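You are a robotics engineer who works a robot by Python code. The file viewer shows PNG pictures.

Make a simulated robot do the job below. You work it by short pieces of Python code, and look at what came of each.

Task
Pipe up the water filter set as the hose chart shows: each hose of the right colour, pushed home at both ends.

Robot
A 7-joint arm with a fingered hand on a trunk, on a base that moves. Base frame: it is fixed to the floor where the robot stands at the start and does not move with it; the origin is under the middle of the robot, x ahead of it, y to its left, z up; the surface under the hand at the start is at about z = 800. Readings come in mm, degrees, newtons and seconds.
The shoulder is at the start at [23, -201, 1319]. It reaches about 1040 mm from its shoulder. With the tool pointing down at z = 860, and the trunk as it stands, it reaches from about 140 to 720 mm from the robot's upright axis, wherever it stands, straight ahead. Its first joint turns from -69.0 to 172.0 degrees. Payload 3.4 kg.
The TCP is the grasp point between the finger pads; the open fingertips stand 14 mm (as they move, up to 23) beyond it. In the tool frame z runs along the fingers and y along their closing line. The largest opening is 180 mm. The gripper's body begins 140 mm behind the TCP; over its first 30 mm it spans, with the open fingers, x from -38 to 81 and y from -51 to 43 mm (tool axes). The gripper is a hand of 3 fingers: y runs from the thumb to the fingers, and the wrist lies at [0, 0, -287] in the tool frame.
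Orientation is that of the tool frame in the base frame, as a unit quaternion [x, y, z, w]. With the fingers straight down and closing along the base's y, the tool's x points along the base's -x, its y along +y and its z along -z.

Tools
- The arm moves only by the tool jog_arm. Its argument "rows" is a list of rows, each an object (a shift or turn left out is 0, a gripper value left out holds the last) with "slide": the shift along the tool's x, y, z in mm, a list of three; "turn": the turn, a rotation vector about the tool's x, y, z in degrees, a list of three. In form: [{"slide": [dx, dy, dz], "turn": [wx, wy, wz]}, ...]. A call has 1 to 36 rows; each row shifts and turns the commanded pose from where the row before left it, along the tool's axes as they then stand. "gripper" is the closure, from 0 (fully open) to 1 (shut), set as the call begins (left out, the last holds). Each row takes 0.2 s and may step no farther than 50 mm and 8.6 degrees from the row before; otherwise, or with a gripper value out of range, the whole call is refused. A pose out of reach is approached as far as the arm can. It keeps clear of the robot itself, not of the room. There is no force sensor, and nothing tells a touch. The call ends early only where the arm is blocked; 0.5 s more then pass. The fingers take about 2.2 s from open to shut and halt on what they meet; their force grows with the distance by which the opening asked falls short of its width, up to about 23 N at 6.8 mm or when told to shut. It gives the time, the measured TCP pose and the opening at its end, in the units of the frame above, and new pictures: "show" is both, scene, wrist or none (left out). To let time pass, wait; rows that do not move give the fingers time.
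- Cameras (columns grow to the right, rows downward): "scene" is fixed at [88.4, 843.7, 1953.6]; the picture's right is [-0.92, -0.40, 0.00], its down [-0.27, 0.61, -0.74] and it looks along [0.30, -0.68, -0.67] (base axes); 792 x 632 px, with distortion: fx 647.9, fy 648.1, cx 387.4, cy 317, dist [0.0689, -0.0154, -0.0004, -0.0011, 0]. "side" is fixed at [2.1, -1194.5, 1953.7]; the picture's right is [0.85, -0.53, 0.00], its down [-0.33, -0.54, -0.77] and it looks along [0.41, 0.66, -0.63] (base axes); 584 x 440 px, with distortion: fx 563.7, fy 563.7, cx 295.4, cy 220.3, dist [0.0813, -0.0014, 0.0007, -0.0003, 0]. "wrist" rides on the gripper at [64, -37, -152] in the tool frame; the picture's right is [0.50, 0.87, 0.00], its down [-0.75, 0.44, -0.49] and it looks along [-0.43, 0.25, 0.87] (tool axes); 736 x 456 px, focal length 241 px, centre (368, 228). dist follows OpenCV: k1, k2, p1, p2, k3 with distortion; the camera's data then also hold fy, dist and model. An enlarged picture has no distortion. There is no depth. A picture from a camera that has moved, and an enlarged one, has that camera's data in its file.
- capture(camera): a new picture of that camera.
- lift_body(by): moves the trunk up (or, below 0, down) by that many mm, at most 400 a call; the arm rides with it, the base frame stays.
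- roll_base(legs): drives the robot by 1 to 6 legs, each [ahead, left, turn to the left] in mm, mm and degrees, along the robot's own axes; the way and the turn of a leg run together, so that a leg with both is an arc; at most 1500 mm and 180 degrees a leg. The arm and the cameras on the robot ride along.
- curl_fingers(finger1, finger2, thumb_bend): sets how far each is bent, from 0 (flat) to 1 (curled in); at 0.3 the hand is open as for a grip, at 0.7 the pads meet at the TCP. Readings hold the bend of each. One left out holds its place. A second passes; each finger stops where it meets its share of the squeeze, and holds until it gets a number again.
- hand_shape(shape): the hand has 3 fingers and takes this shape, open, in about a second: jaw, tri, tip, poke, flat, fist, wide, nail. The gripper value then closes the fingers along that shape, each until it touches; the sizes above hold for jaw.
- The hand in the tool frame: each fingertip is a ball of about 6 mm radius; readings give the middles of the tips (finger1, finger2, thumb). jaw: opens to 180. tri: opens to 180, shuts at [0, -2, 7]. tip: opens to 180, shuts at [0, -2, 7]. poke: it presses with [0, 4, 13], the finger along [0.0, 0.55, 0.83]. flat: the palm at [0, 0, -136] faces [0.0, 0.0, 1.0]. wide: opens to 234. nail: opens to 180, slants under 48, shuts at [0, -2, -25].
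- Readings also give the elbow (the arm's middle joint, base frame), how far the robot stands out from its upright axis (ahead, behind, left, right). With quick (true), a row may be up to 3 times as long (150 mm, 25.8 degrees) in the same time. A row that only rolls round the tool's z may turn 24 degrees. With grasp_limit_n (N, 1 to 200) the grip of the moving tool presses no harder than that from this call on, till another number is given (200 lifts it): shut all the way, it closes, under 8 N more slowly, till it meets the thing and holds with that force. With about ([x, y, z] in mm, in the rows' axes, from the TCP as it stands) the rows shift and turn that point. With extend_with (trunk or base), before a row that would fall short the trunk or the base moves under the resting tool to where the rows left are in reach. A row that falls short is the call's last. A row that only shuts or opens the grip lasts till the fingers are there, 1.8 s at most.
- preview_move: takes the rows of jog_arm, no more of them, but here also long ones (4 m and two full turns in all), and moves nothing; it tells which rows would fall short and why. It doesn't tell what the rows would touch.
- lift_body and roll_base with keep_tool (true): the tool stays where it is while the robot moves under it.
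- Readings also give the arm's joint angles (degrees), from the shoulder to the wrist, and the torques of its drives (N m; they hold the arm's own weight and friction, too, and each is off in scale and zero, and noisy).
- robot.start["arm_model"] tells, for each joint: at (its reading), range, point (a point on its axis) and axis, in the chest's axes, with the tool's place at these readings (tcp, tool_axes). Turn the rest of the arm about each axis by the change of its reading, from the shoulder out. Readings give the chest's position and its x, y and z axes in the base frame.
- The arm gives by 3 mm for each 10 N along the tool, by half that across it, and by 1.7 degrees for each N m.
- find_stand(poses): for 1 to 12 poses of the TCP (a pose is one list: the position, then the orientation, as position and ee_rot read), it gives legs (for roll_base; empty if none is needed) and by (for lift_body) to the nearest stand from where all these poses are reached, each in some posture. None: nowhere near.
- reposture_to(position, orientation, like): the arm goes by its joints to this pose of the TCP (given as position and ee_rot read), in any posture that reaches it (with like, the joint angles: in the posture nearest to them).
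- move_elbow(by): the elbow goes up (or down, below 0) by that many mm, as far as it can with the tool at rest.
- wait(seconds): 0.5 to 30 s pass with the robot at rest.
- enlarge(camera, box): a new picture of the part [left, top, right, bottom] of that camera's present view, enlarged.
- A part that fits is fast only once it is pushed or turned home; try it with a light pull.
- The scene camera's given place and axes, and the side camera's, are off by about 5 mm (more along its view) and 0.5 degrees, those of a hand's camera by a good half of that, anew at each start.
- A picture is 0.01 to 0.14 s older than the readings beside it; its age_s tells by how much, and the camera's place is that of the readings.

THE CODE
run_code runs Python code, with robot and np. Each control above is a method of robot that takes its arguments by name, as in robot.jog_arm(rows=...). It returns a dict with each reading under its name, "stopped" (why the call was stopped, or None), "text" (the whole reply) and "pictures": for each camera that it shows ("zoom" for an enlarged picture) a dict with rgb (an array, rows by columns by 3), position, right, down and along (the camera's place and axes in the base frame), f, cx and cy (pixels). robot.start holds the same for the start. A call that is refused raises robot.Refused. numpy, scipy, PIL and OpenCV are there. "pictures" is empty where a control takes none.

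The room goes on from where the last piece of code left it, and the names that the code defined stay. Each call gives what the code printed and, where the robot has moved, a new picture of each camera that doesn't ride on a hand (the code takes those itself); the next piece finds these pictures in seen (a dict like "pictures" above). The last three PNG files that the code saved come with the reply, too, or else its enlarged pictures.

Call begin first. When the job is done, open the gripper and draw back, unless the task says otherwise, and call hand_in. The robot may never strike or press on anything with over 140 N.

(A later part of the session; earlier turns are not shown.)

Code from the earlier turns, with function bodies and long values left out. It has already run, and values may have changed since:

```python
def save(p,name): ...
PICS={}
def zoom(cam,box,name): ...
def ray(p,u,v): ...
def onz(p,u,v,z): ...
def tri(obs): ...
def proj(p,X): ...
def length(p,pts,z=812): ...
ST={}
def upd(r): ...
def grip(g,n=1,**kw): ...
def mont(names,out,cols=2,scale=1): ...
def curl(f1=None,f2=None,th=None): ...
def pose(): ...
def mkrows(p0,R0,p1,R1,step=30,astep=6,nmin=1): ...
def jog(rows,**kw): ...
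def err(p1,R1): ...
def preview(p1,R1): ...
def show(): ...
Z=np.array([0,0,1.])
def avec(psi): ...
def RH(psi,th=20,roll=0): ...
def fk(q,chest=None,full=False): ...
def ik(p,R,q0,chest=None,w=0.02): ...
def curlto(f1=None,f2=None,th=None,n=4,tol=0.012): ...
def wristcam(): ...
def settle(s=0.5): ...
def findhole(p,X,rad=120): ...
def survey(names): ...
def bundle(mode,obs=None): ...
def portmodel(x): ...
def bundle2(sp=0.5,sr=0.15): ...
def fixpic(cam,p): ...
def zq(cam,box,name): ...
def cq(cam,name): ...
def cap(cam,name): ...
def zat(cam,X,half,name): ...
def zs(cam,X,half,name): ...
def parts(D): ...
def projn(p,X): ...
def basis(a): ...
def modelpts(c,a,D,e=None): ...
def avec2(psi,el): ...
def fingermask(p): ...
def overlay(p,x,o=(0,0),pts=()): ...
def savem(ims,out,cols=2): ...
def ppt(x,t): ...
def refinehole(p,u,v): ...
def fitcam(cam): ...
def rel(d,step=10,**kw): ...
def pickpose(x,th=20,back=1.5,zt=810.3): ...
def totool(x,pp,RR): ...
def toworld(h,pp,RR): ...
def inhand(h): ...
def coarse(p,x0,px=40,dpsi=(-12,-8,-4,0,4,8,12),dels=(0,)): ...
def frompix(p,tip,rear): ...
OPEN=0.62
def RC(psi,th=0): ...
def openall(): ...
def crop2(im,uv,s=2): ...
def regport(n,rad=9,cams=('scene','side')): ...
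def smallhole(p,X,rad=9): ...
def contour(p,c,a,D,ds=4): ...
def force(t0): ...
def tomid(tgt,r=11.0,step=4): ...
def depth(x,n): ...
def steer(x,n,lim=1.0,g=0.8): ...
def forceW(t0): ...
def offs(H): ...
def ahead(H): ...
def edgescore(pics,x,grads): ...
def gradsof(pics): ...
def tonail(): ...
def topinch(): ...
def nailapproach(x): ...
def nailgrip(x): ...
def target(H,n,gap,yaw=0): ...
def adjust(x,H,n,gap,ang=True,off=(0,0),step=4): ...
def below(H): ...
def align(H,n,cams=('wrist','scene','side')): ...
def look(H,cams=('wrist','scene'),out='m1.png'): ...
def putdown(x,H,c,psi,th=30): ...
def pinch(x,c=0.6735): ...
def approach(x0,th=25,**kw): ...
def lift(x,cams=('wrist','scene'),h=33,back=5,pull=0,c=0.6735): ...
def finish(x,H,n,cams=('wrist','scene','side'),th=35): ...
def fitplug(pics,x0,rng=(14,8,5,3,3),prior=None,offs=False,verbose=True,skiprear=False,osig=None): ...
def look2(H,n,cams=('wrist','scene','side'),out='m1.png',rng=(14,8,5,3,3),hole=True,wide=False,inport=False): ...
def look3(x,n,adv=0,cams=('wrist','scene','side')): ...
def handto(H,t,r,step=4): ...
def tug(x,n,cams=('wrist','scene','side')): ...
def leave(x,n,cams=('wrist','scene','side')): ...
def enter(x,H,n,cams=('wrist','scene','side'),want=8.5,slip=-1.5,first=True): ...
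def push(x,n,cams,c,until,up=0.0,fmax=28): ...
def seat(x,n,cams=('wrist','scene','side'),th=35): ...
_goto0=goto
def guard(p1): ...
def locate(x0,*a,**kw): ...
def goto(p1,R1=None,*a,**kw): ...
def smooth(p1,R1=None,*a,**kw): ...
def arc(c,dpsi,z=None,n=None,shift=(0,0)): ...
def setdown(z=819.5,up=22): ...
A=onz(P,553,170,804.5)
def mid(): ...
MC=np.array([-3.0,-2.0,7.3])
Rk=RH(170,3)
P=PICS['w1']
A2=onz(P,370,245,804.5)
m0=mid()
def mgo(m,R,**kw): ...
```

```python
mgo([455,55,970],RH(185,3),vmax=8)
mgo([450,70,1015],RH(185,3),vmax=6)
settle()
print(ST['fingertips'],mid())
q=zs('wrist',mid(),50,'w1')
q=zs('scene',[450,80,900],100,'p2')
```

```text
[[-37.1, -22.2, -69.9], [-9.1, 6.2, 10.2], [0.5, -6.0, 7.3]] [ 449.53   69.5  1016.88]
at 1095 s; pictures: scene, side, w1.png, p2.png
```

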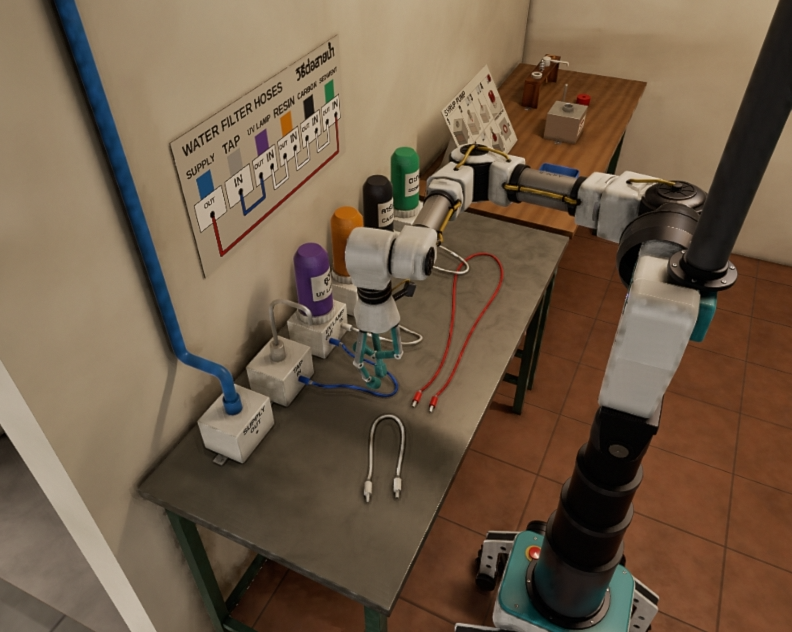

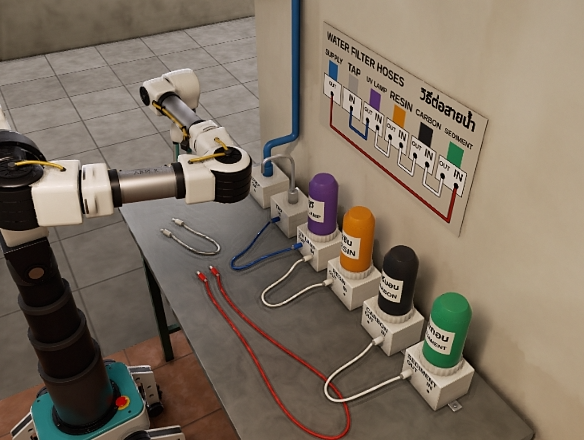

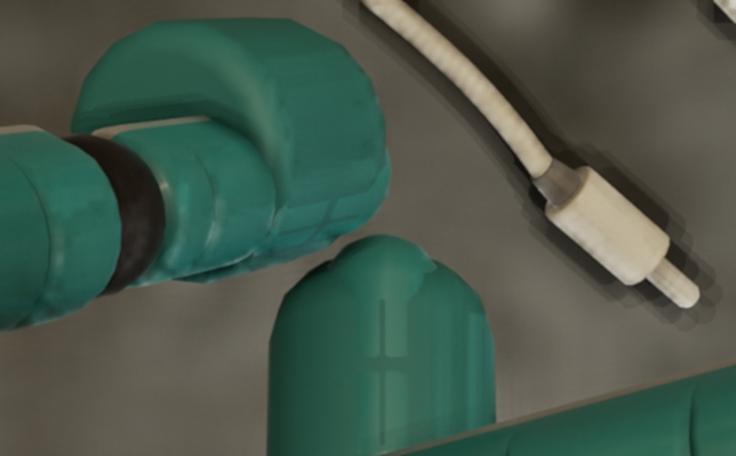

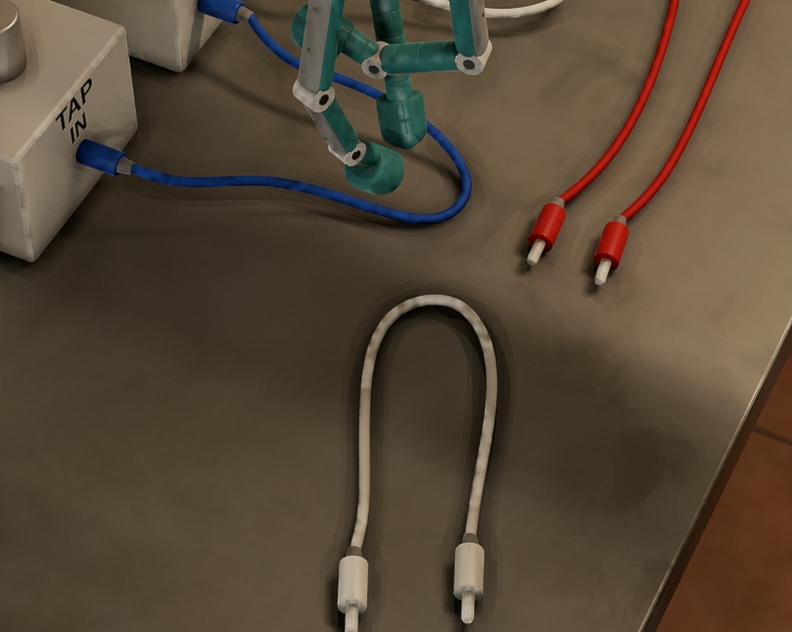

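```python
curl(1.0,OPEN,OPEN)
import cv2
def topview(cam='scene',x0=220,x1=720,y0=-900,y1=400,z=804.5,s=1.1,name='top'):
    # rectified plan view, +x up, +y left
    out=np.zeros((int((x1-x0)*s),int((y1-y0)*s),3),np.uint8)
    H_,W_=out.shape[:2]
    xs=x1-np.arange(H_)/s; ys=y1-np.arange(W_)/s
    for yc in np.arange(y1-165,y0,-325):
        zs(cam,[(x0+x1)/2,yc,z],(190 if cam=='scene' else 140),'tmp'); P=PICS['tmp']
        cols=np.where(abs(ys-yc)<=166)[0]
        X,Y=np.meshgrid(xs,ys[cols],indexing='ij')
        D=np.stack([X,Y,np.full_like(X,z)],-1)-np.array(P['position'])
        w=D@np.array(P['along']); u=P['cx']+P['f']*(D@np.array(P['right']))/w; v=P['cy']+P['f']*(D@np.array(P['down']))/w
        out[:,cols]=cv2.remap(np.ascontiguousarray(P['rgb']),u.astype(np.float32),v.astype(np.float32),cv2.INTER_LINEAR)
    out=np.ascontiguousarray(out)
    for X in range(300,x1,100):
        r=int((x1-X)*s); out[r,::4]=(255,255,0); cv2.putText(out,str(X),(2,r-2),0,0.4,(255,255,0),1)
    for Y in range(y0+100,y1,100):
        c=int((y1-Y)*s); out[::4,c]=(255,255,0); cv2.putText(out,str(Y),(c+2,12),0,0.4,(255,255,0),1)
    return out
from PIL import Image
def tops():
    a=topview('scene'); b=topview('side')
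    Image.fromarray(np.vstack([a,b])).save('top.png')
tops()
```

```text
at 1096 s; pictures: scene, side, tmp.png, top.png
```

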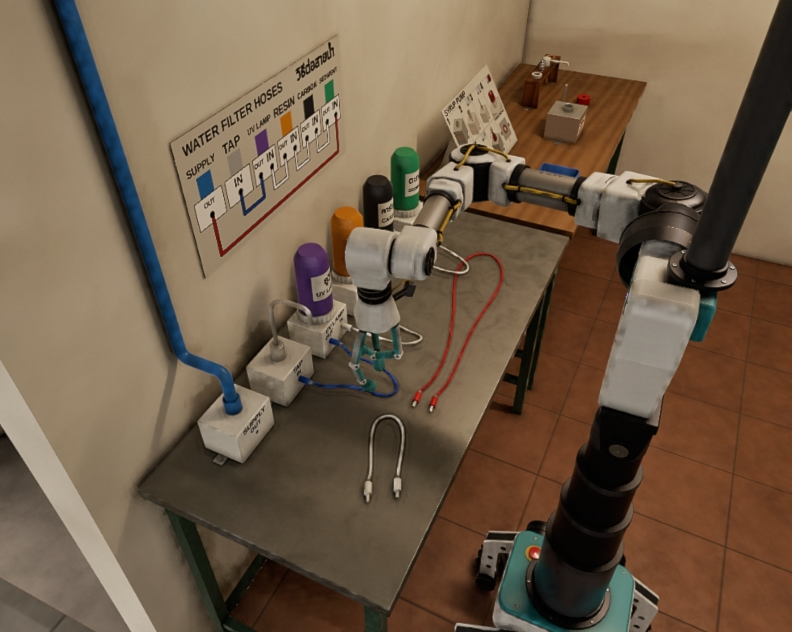

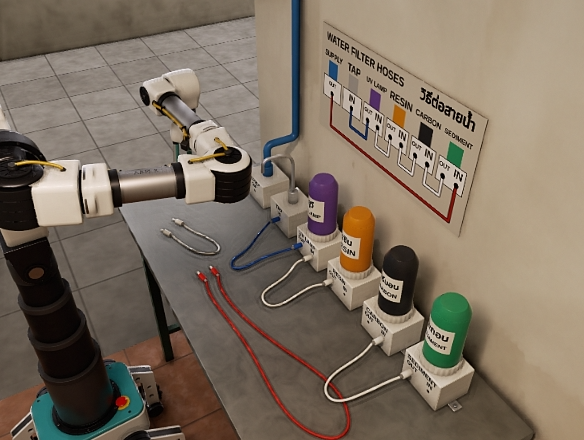

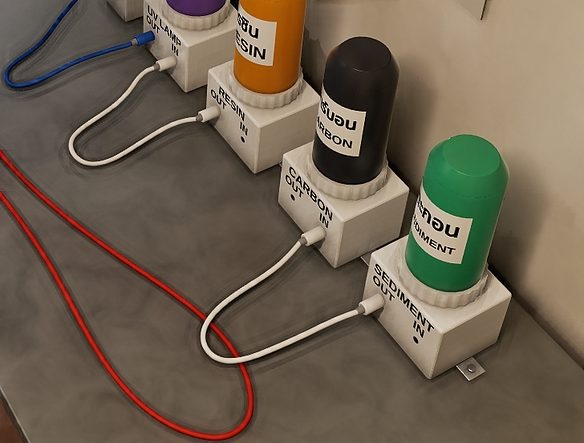

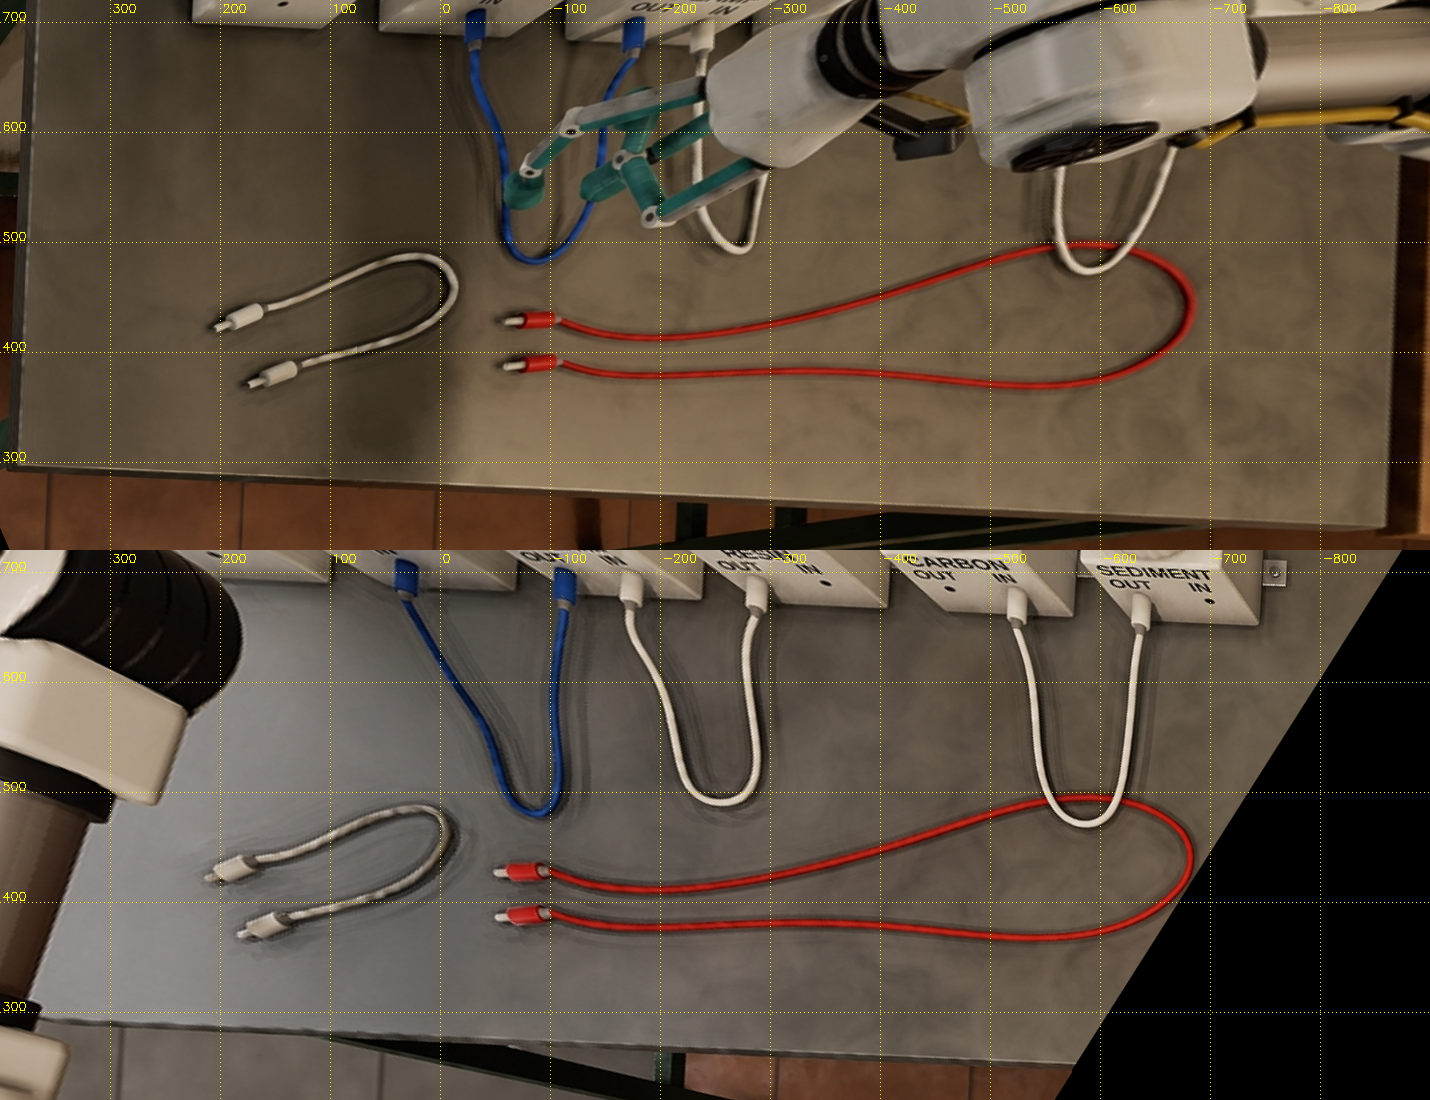

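```python
def tipgo(m,R,which=None,fast=False,**kw):
    t=ST['fingertips']; mc=(np.array(t[1])+np.array(t[2]))/2 if which is None else np.array(t[which])
    P_=np.array(m,float)-R@mc
    if fast: goto(P_,R,**kw)
    else: smooth(P_,R,**kw)
Rk=RH(90,5)
tipgo([425,-135,900],Rk,fast=True)
tipgo([425,-135,825],Rk,fast=True,step=20)
tipgo([425,-135,808.5],Rk,fast=True,step=5)
tipgo([352,-135,808.5],Rk,vmax=10)
rel(Z*50,step=15)
# the middle of the r1 strand, then the U
tipgo([395,-520,860],Rk,which=2,fast=True)
tipgo([395,-520,808.5],Rk,which=2,fast=True,step=10)
tipgo([305,-520,808.5],Rk,which=2,vmax=10)
rel(Z*60,step=15)
goto(np.array([440,100,950.]),RH(120,5))
tops()
```

```text
at 1125 s; pictures: scene, side, tmp.png, top.png
```

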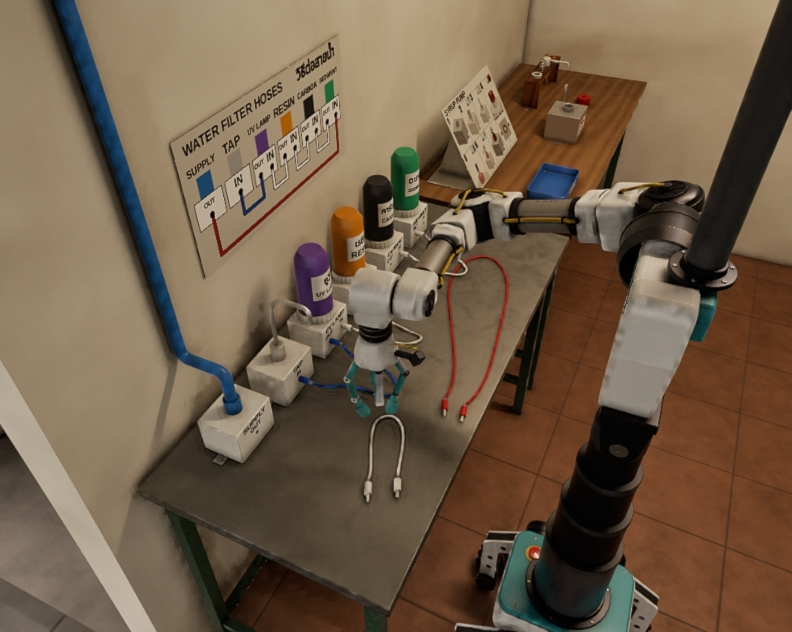

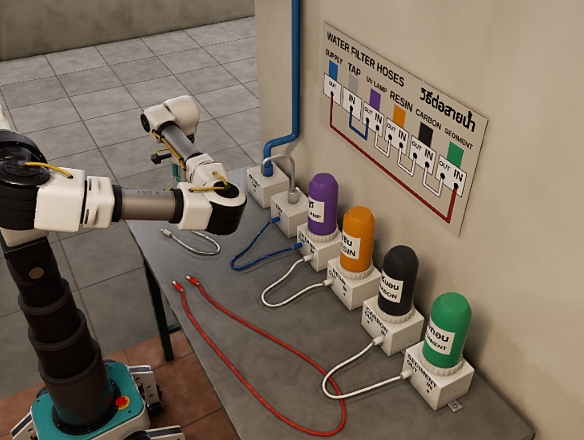

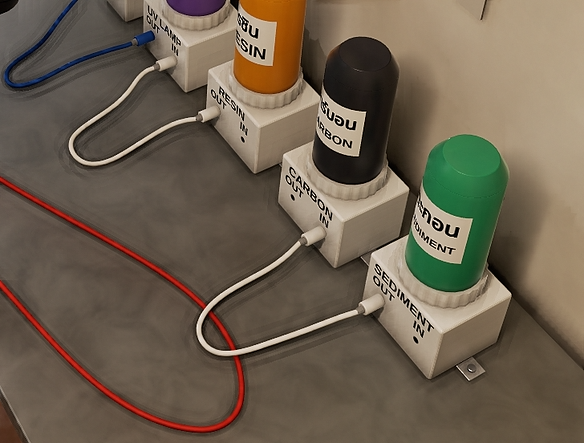

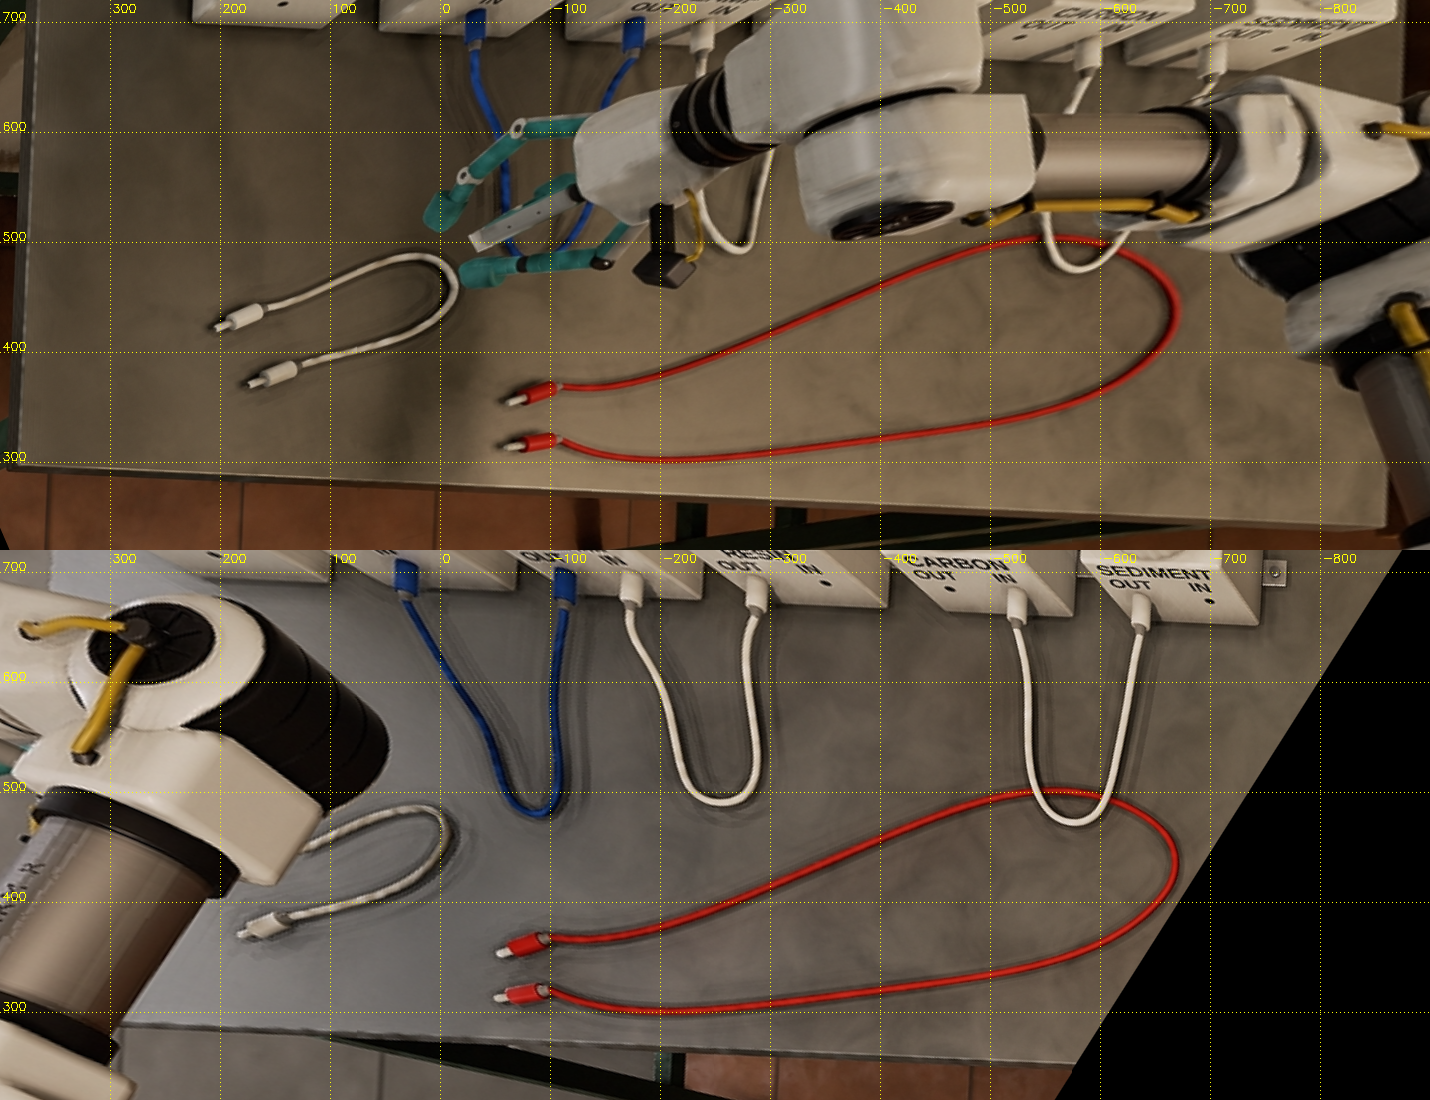

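```python
Rk=RH(90,3)
tipgo([512,-455,900],Rk,which=2,fast=True)
tipgo([512,-455,825],Rk,which=2,fast=True,step=20)
tipgo([512,-455,808.5],Rk,which=2,fast=True,step=5)
tipgo([395,-455,808.5],Rk,which=2,vmax=10)
rel(Z*60,step=15)
goto(np.array([460,-10,900.]),RH(150,3))
tops()
```

```text
at 1143 s; pictures: scene, side, tmp.png, top.png
```

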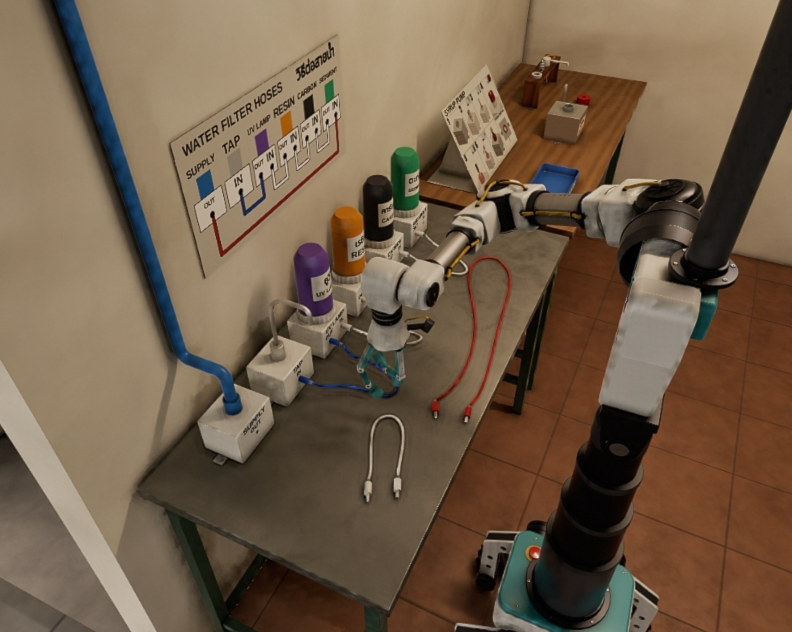

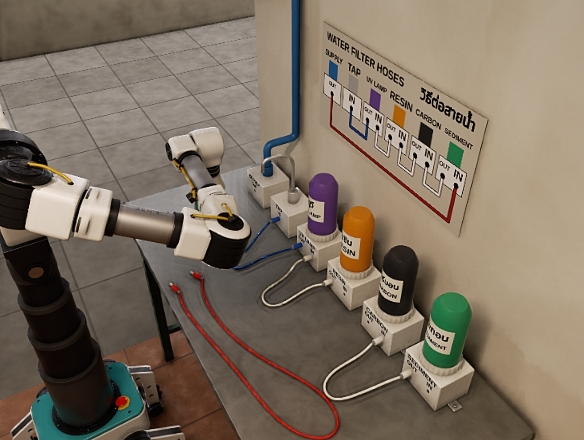

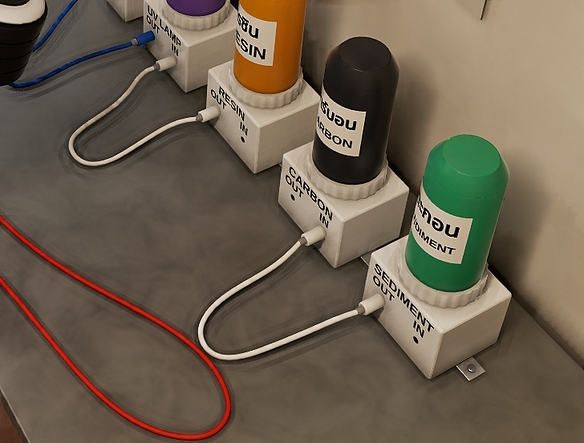

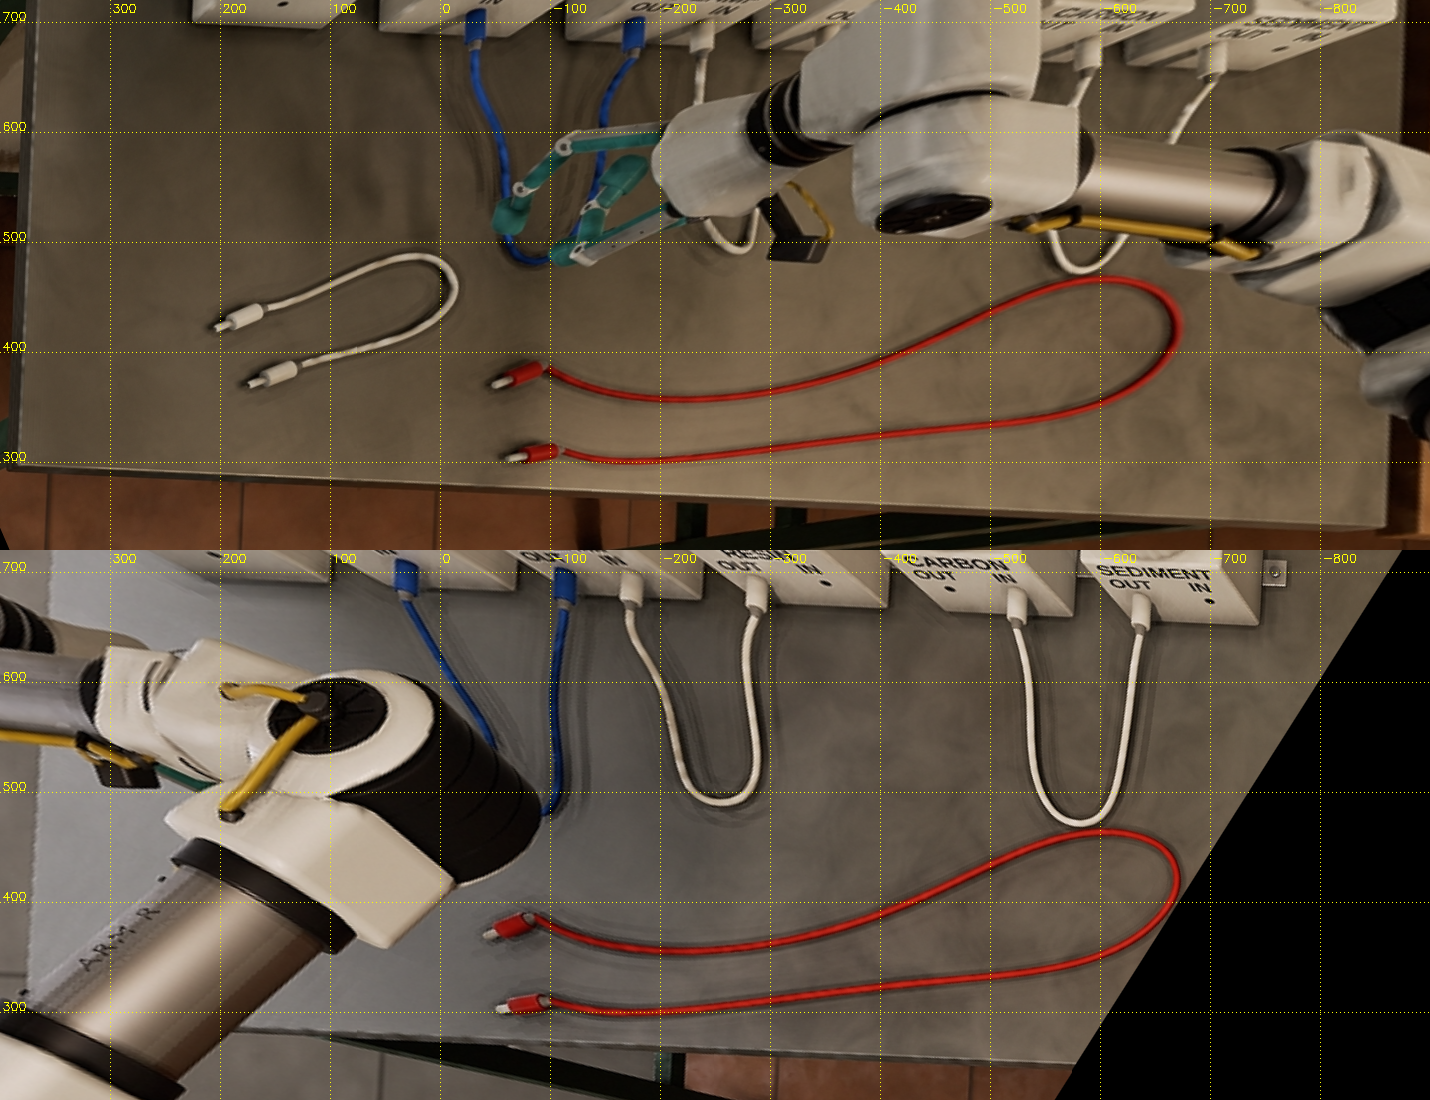

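```python
Rk=RH(190,3)
A=np.array([463,-12,804.5])
goto(np.r_[A[:2],850]-Rk@MC,Rk)
settle()
q=zs('wrist',A,70,'w1')
P=PICS['w1']; im=P['rgb'].astype(float).mean(2)
# bright ridge near the expected bend
vv,uu=np.where(im>np.percentile(im,96))
W=np.array([onz(P,u,v,805) for u,v in zip(uu[::7],vv[::7])])
d=np.array([np.cos(np.radians(280)),np.sin(np.radians(280))])
W=W[np.linalg.norm(W[:,:2]-A[:2],axis=1)<25]
s=W[:,:2]@d; A2=W[s>s.max()-6].mean(0); print(A2,len(W))
assert np.linalg.norm(A2-A)<12
_goto0(np.r_[A2[:2],820]-Rk@MC,Rk,step=10)
_goto0(np.r_[A2[:2],807.5]-Rk@MC,Rk,step=4)
curl(1.0,0.70,0.70)
print(ST['fingertips'],mid())
tipgo([440,-40,810.5],RH(182,3),vmax=10)
tipgo([434,-110,810.5],RH(180,3),vmax=12)
tipgo([438,-190,810.5],RH(180,3),vmax=12)
settle()
q=zs('scene',[430,-90,808],110,'p2')
```

```text
[465.62  -4.07 805.  ] 646
[[-37.1, -22.2, -69.9], [-13.6, 7.9, 10.3], [0.0, -20.5, 9.9]] [473.48  -3.78 806.38]
at 1159 s; pictures: scene, side, w1.png, p2.png
```

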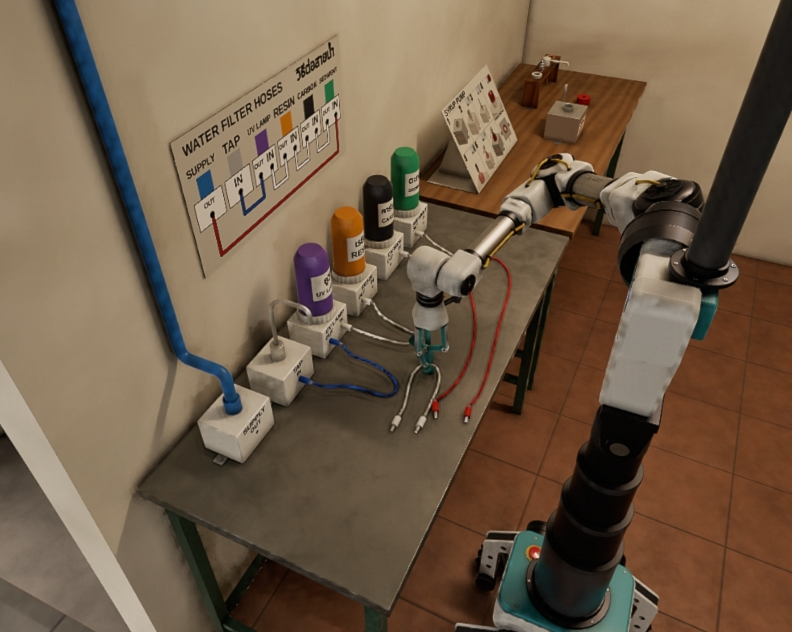

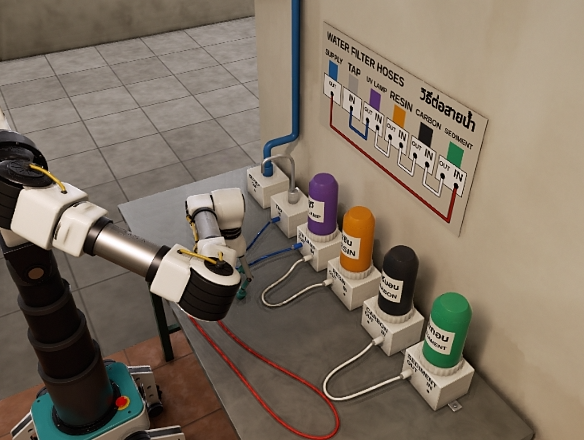

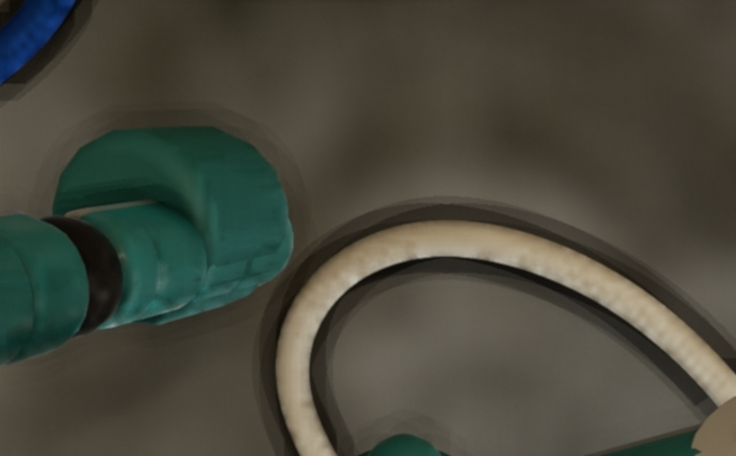

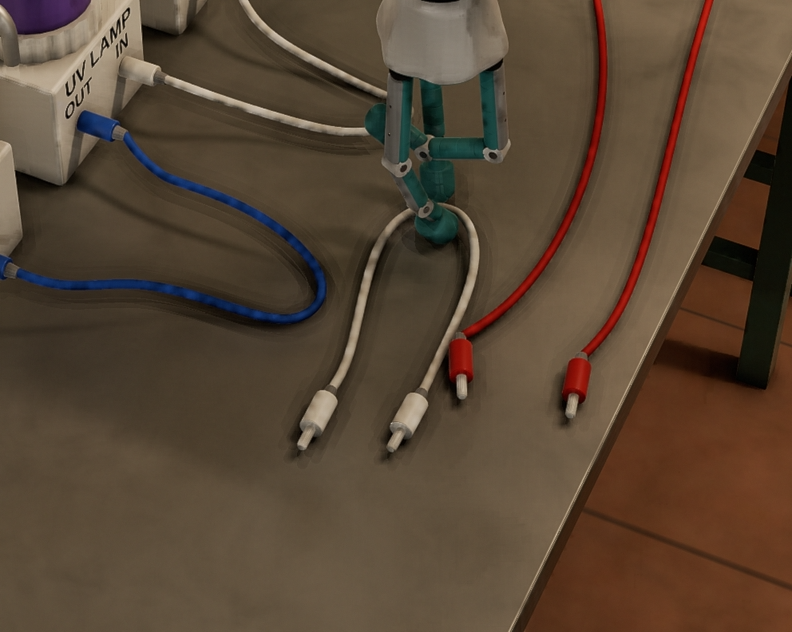

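```python
tipgo([447,-240,810.5],RH(182,3),vmax=10)
tipgo([448,-320,810.5],RH(182,3),vmax=12)
tipgo([490,-410,810.5],RH(195,3),vmax=12)
tipgo([492,-492,810.5],RH(185,3),vmax=12)
curl(1.0,OPEN,OPEN)
rel(Z*60,step=10)
goto(np.array([470,-310,920.]),RH(100,15))
tops()
```

```text
at 1176 s; pictures: scene, side, tmp.png, top.png
```

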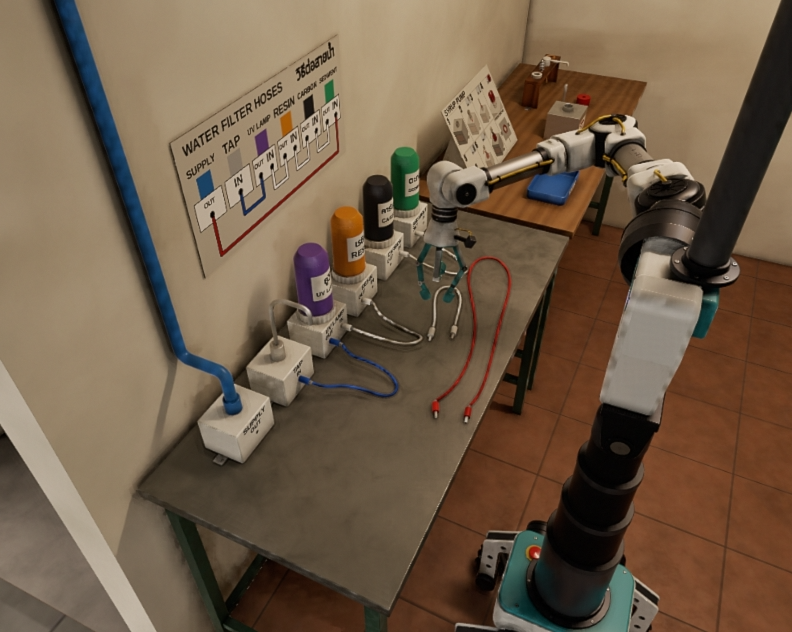

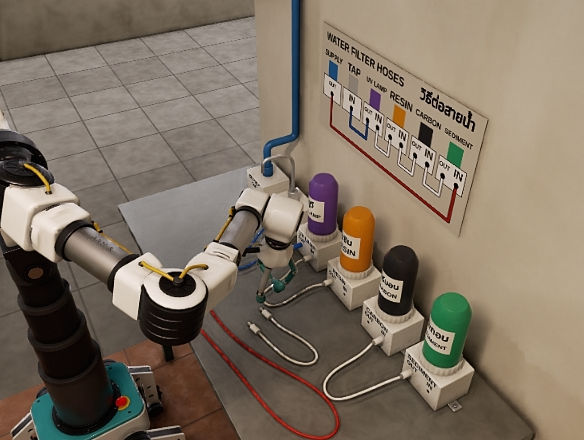

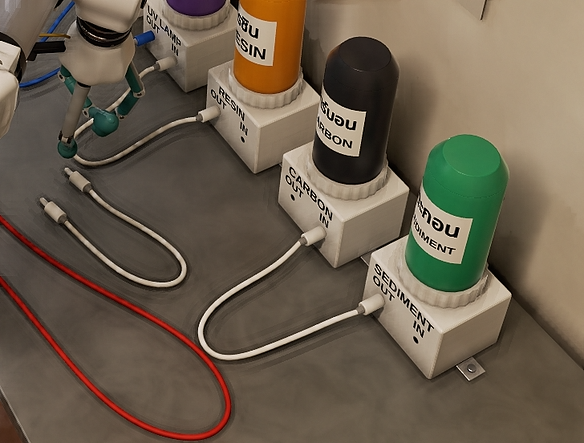

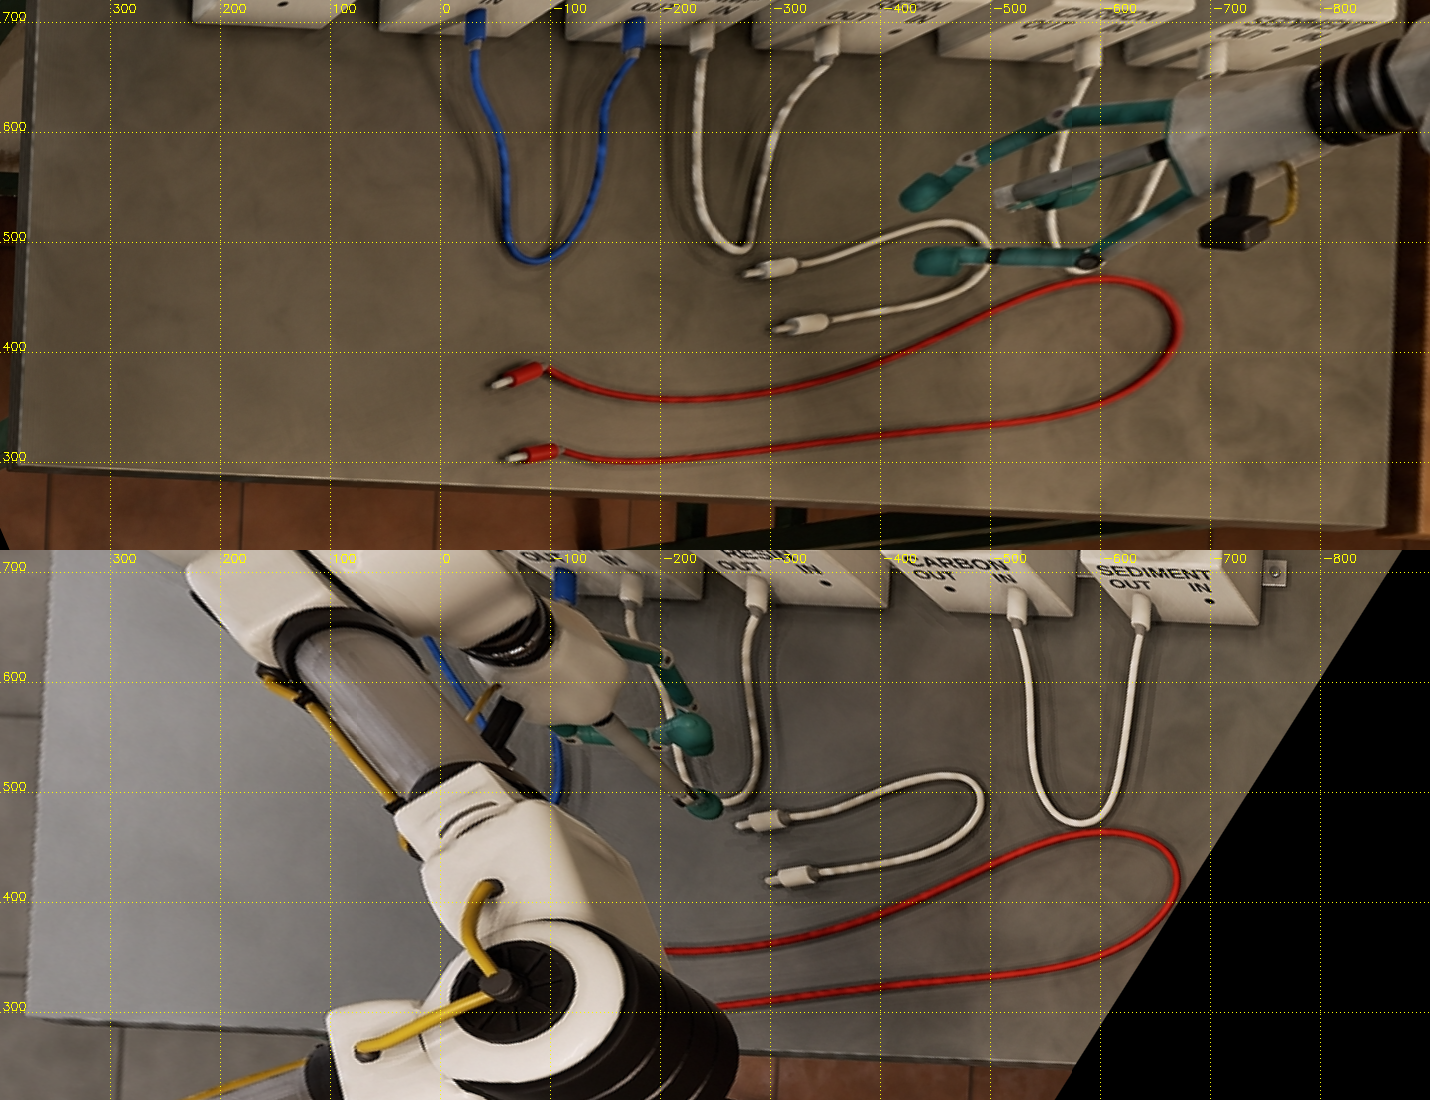

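```python
x=np.array([475,-304,808.3,103,-1.])
x=locate(x)
x=approach(x,th=28,back=5,hover=35)
x,H=lift(x,back=5,c=0.6745)
print(lift.ok,ST['joint angles'])
```

```text
fit [ 474.98 -301.78  808.3   100.1    -0.58] n [181] rms 0.37
fit [ 475.86 -300.71  808.32   99.86   -0.86] n [157] rms 0.41
fit [ 475.54 -301.04  808.49   99.77   -0.87] n [192] rms 0.54
to go [ -0.32   0.74 -14.17] yaw err [-0.23  0.33 -0.23]
closed -1.4 [475.2, -302.4, 821.0] [[-10.6, 7.4, 7.3], [-0.4, -13.7, 6.3]] [ 0.1 -0.2  0.4]
  down 2 [476.3, -303.7, 817.5] [ 0.4 -0.4 -5.1] [[-13.2, 7.2, 6.9], [0.0, -13.2, 8.6]]
at [ 473.82 -296.54  813.85] | yaw 112.8 pitch 1.6 | hand f-0.3 s-0.8 z12.4 y-11 t26 | ax0.0 sc21 n142
below 2.0 ahead 5.7 [[-8.2, 9.3, 6.6], [0.2, -13.0, 9.7]]
at [ 475.13 -297.07  838.95] | yaw 112.8 pitch 2.0 | hand f-0.4 s-0.6 z12.6 y-11 t26 | ax0.0 sc20 n143
below 2.2 ahead 5.7 [[-8.2, 9.3, 6.6], [0.2, -13.0, 9.7]]
True [62.2, 68.4, -82.3, 102.5, 103.3, -64.0, -14.9]
at 1188 s; pictures: scene, side, m2.png
```

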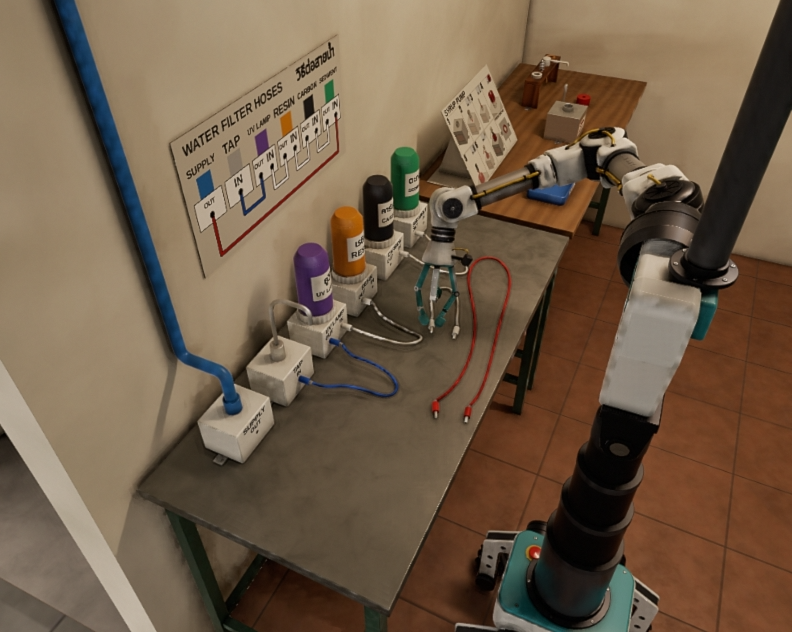

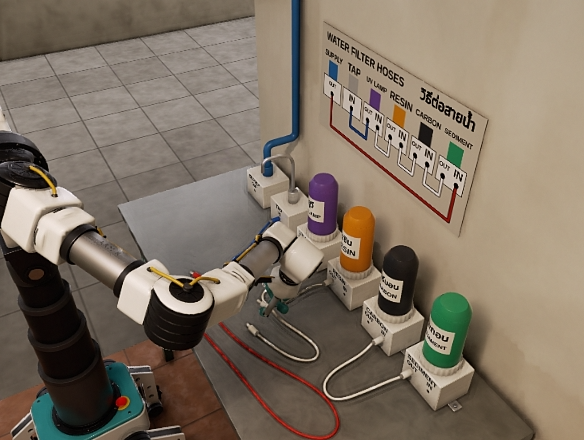

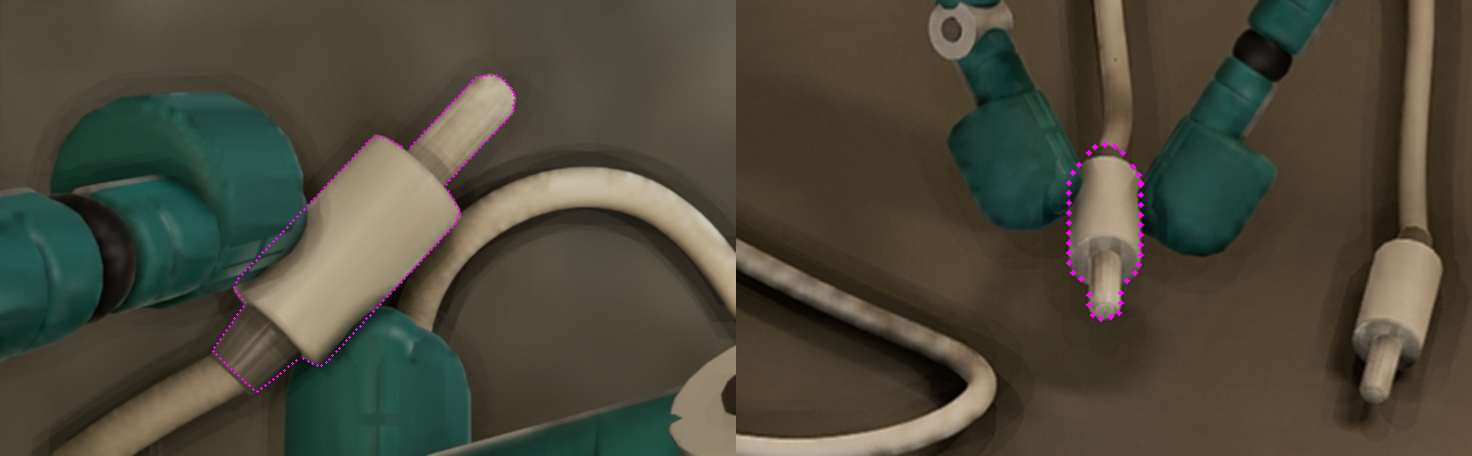

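```python
smooth(np.array([540,-335,850.]),RH(62,28),vmax=14)
smooth(np.array([595,-395,848.]),RH(25,28),vmax=14)
smooth(np.array([615,-465,848.]),RH(-10,28),vmax=14)
settle()
x,H=look2(H,'co',out='m2.png')[:2]
print(below(H),ahead(H),look2.lost)
if not look2.lost and below(H)<4.5:
    x,H=align(H,'co')
```

```text
in -18.4 right -18.8 up -1.5 | yaw 2.1 pitch 1.6 | hand f-0.4 s-0.8 z12.3 y-11 t26 | ax0.0 sc22 n138 hole
1.908263536447125 5.571489031374614 False
in -16.2 right -0.3 up 0.8 | yaw -0.0 pitch -0.1 | hand f-0.5 s-0.5 z13.1 y-11 t26 | ax0.0 sc23 n139 hole
in -6.0 right 0.8 up -0.6 | yaw 0.0 pitch -0.7 | hand f-0.4 s-0.8 z12.3 y-11 t26 | ax0.0 sc23 n140 hole
in -6.1 right -0.3 up -0.1 | yaw 0.0 pitch -0.5 | hand f-0.4 s-0.7 z12.5 y-11 t26 | ax0.0 sc21 n130 hole
below 2.1 ahead 5.6
at 1206 s; pictures: scene, side, m2.png, m1.png
```

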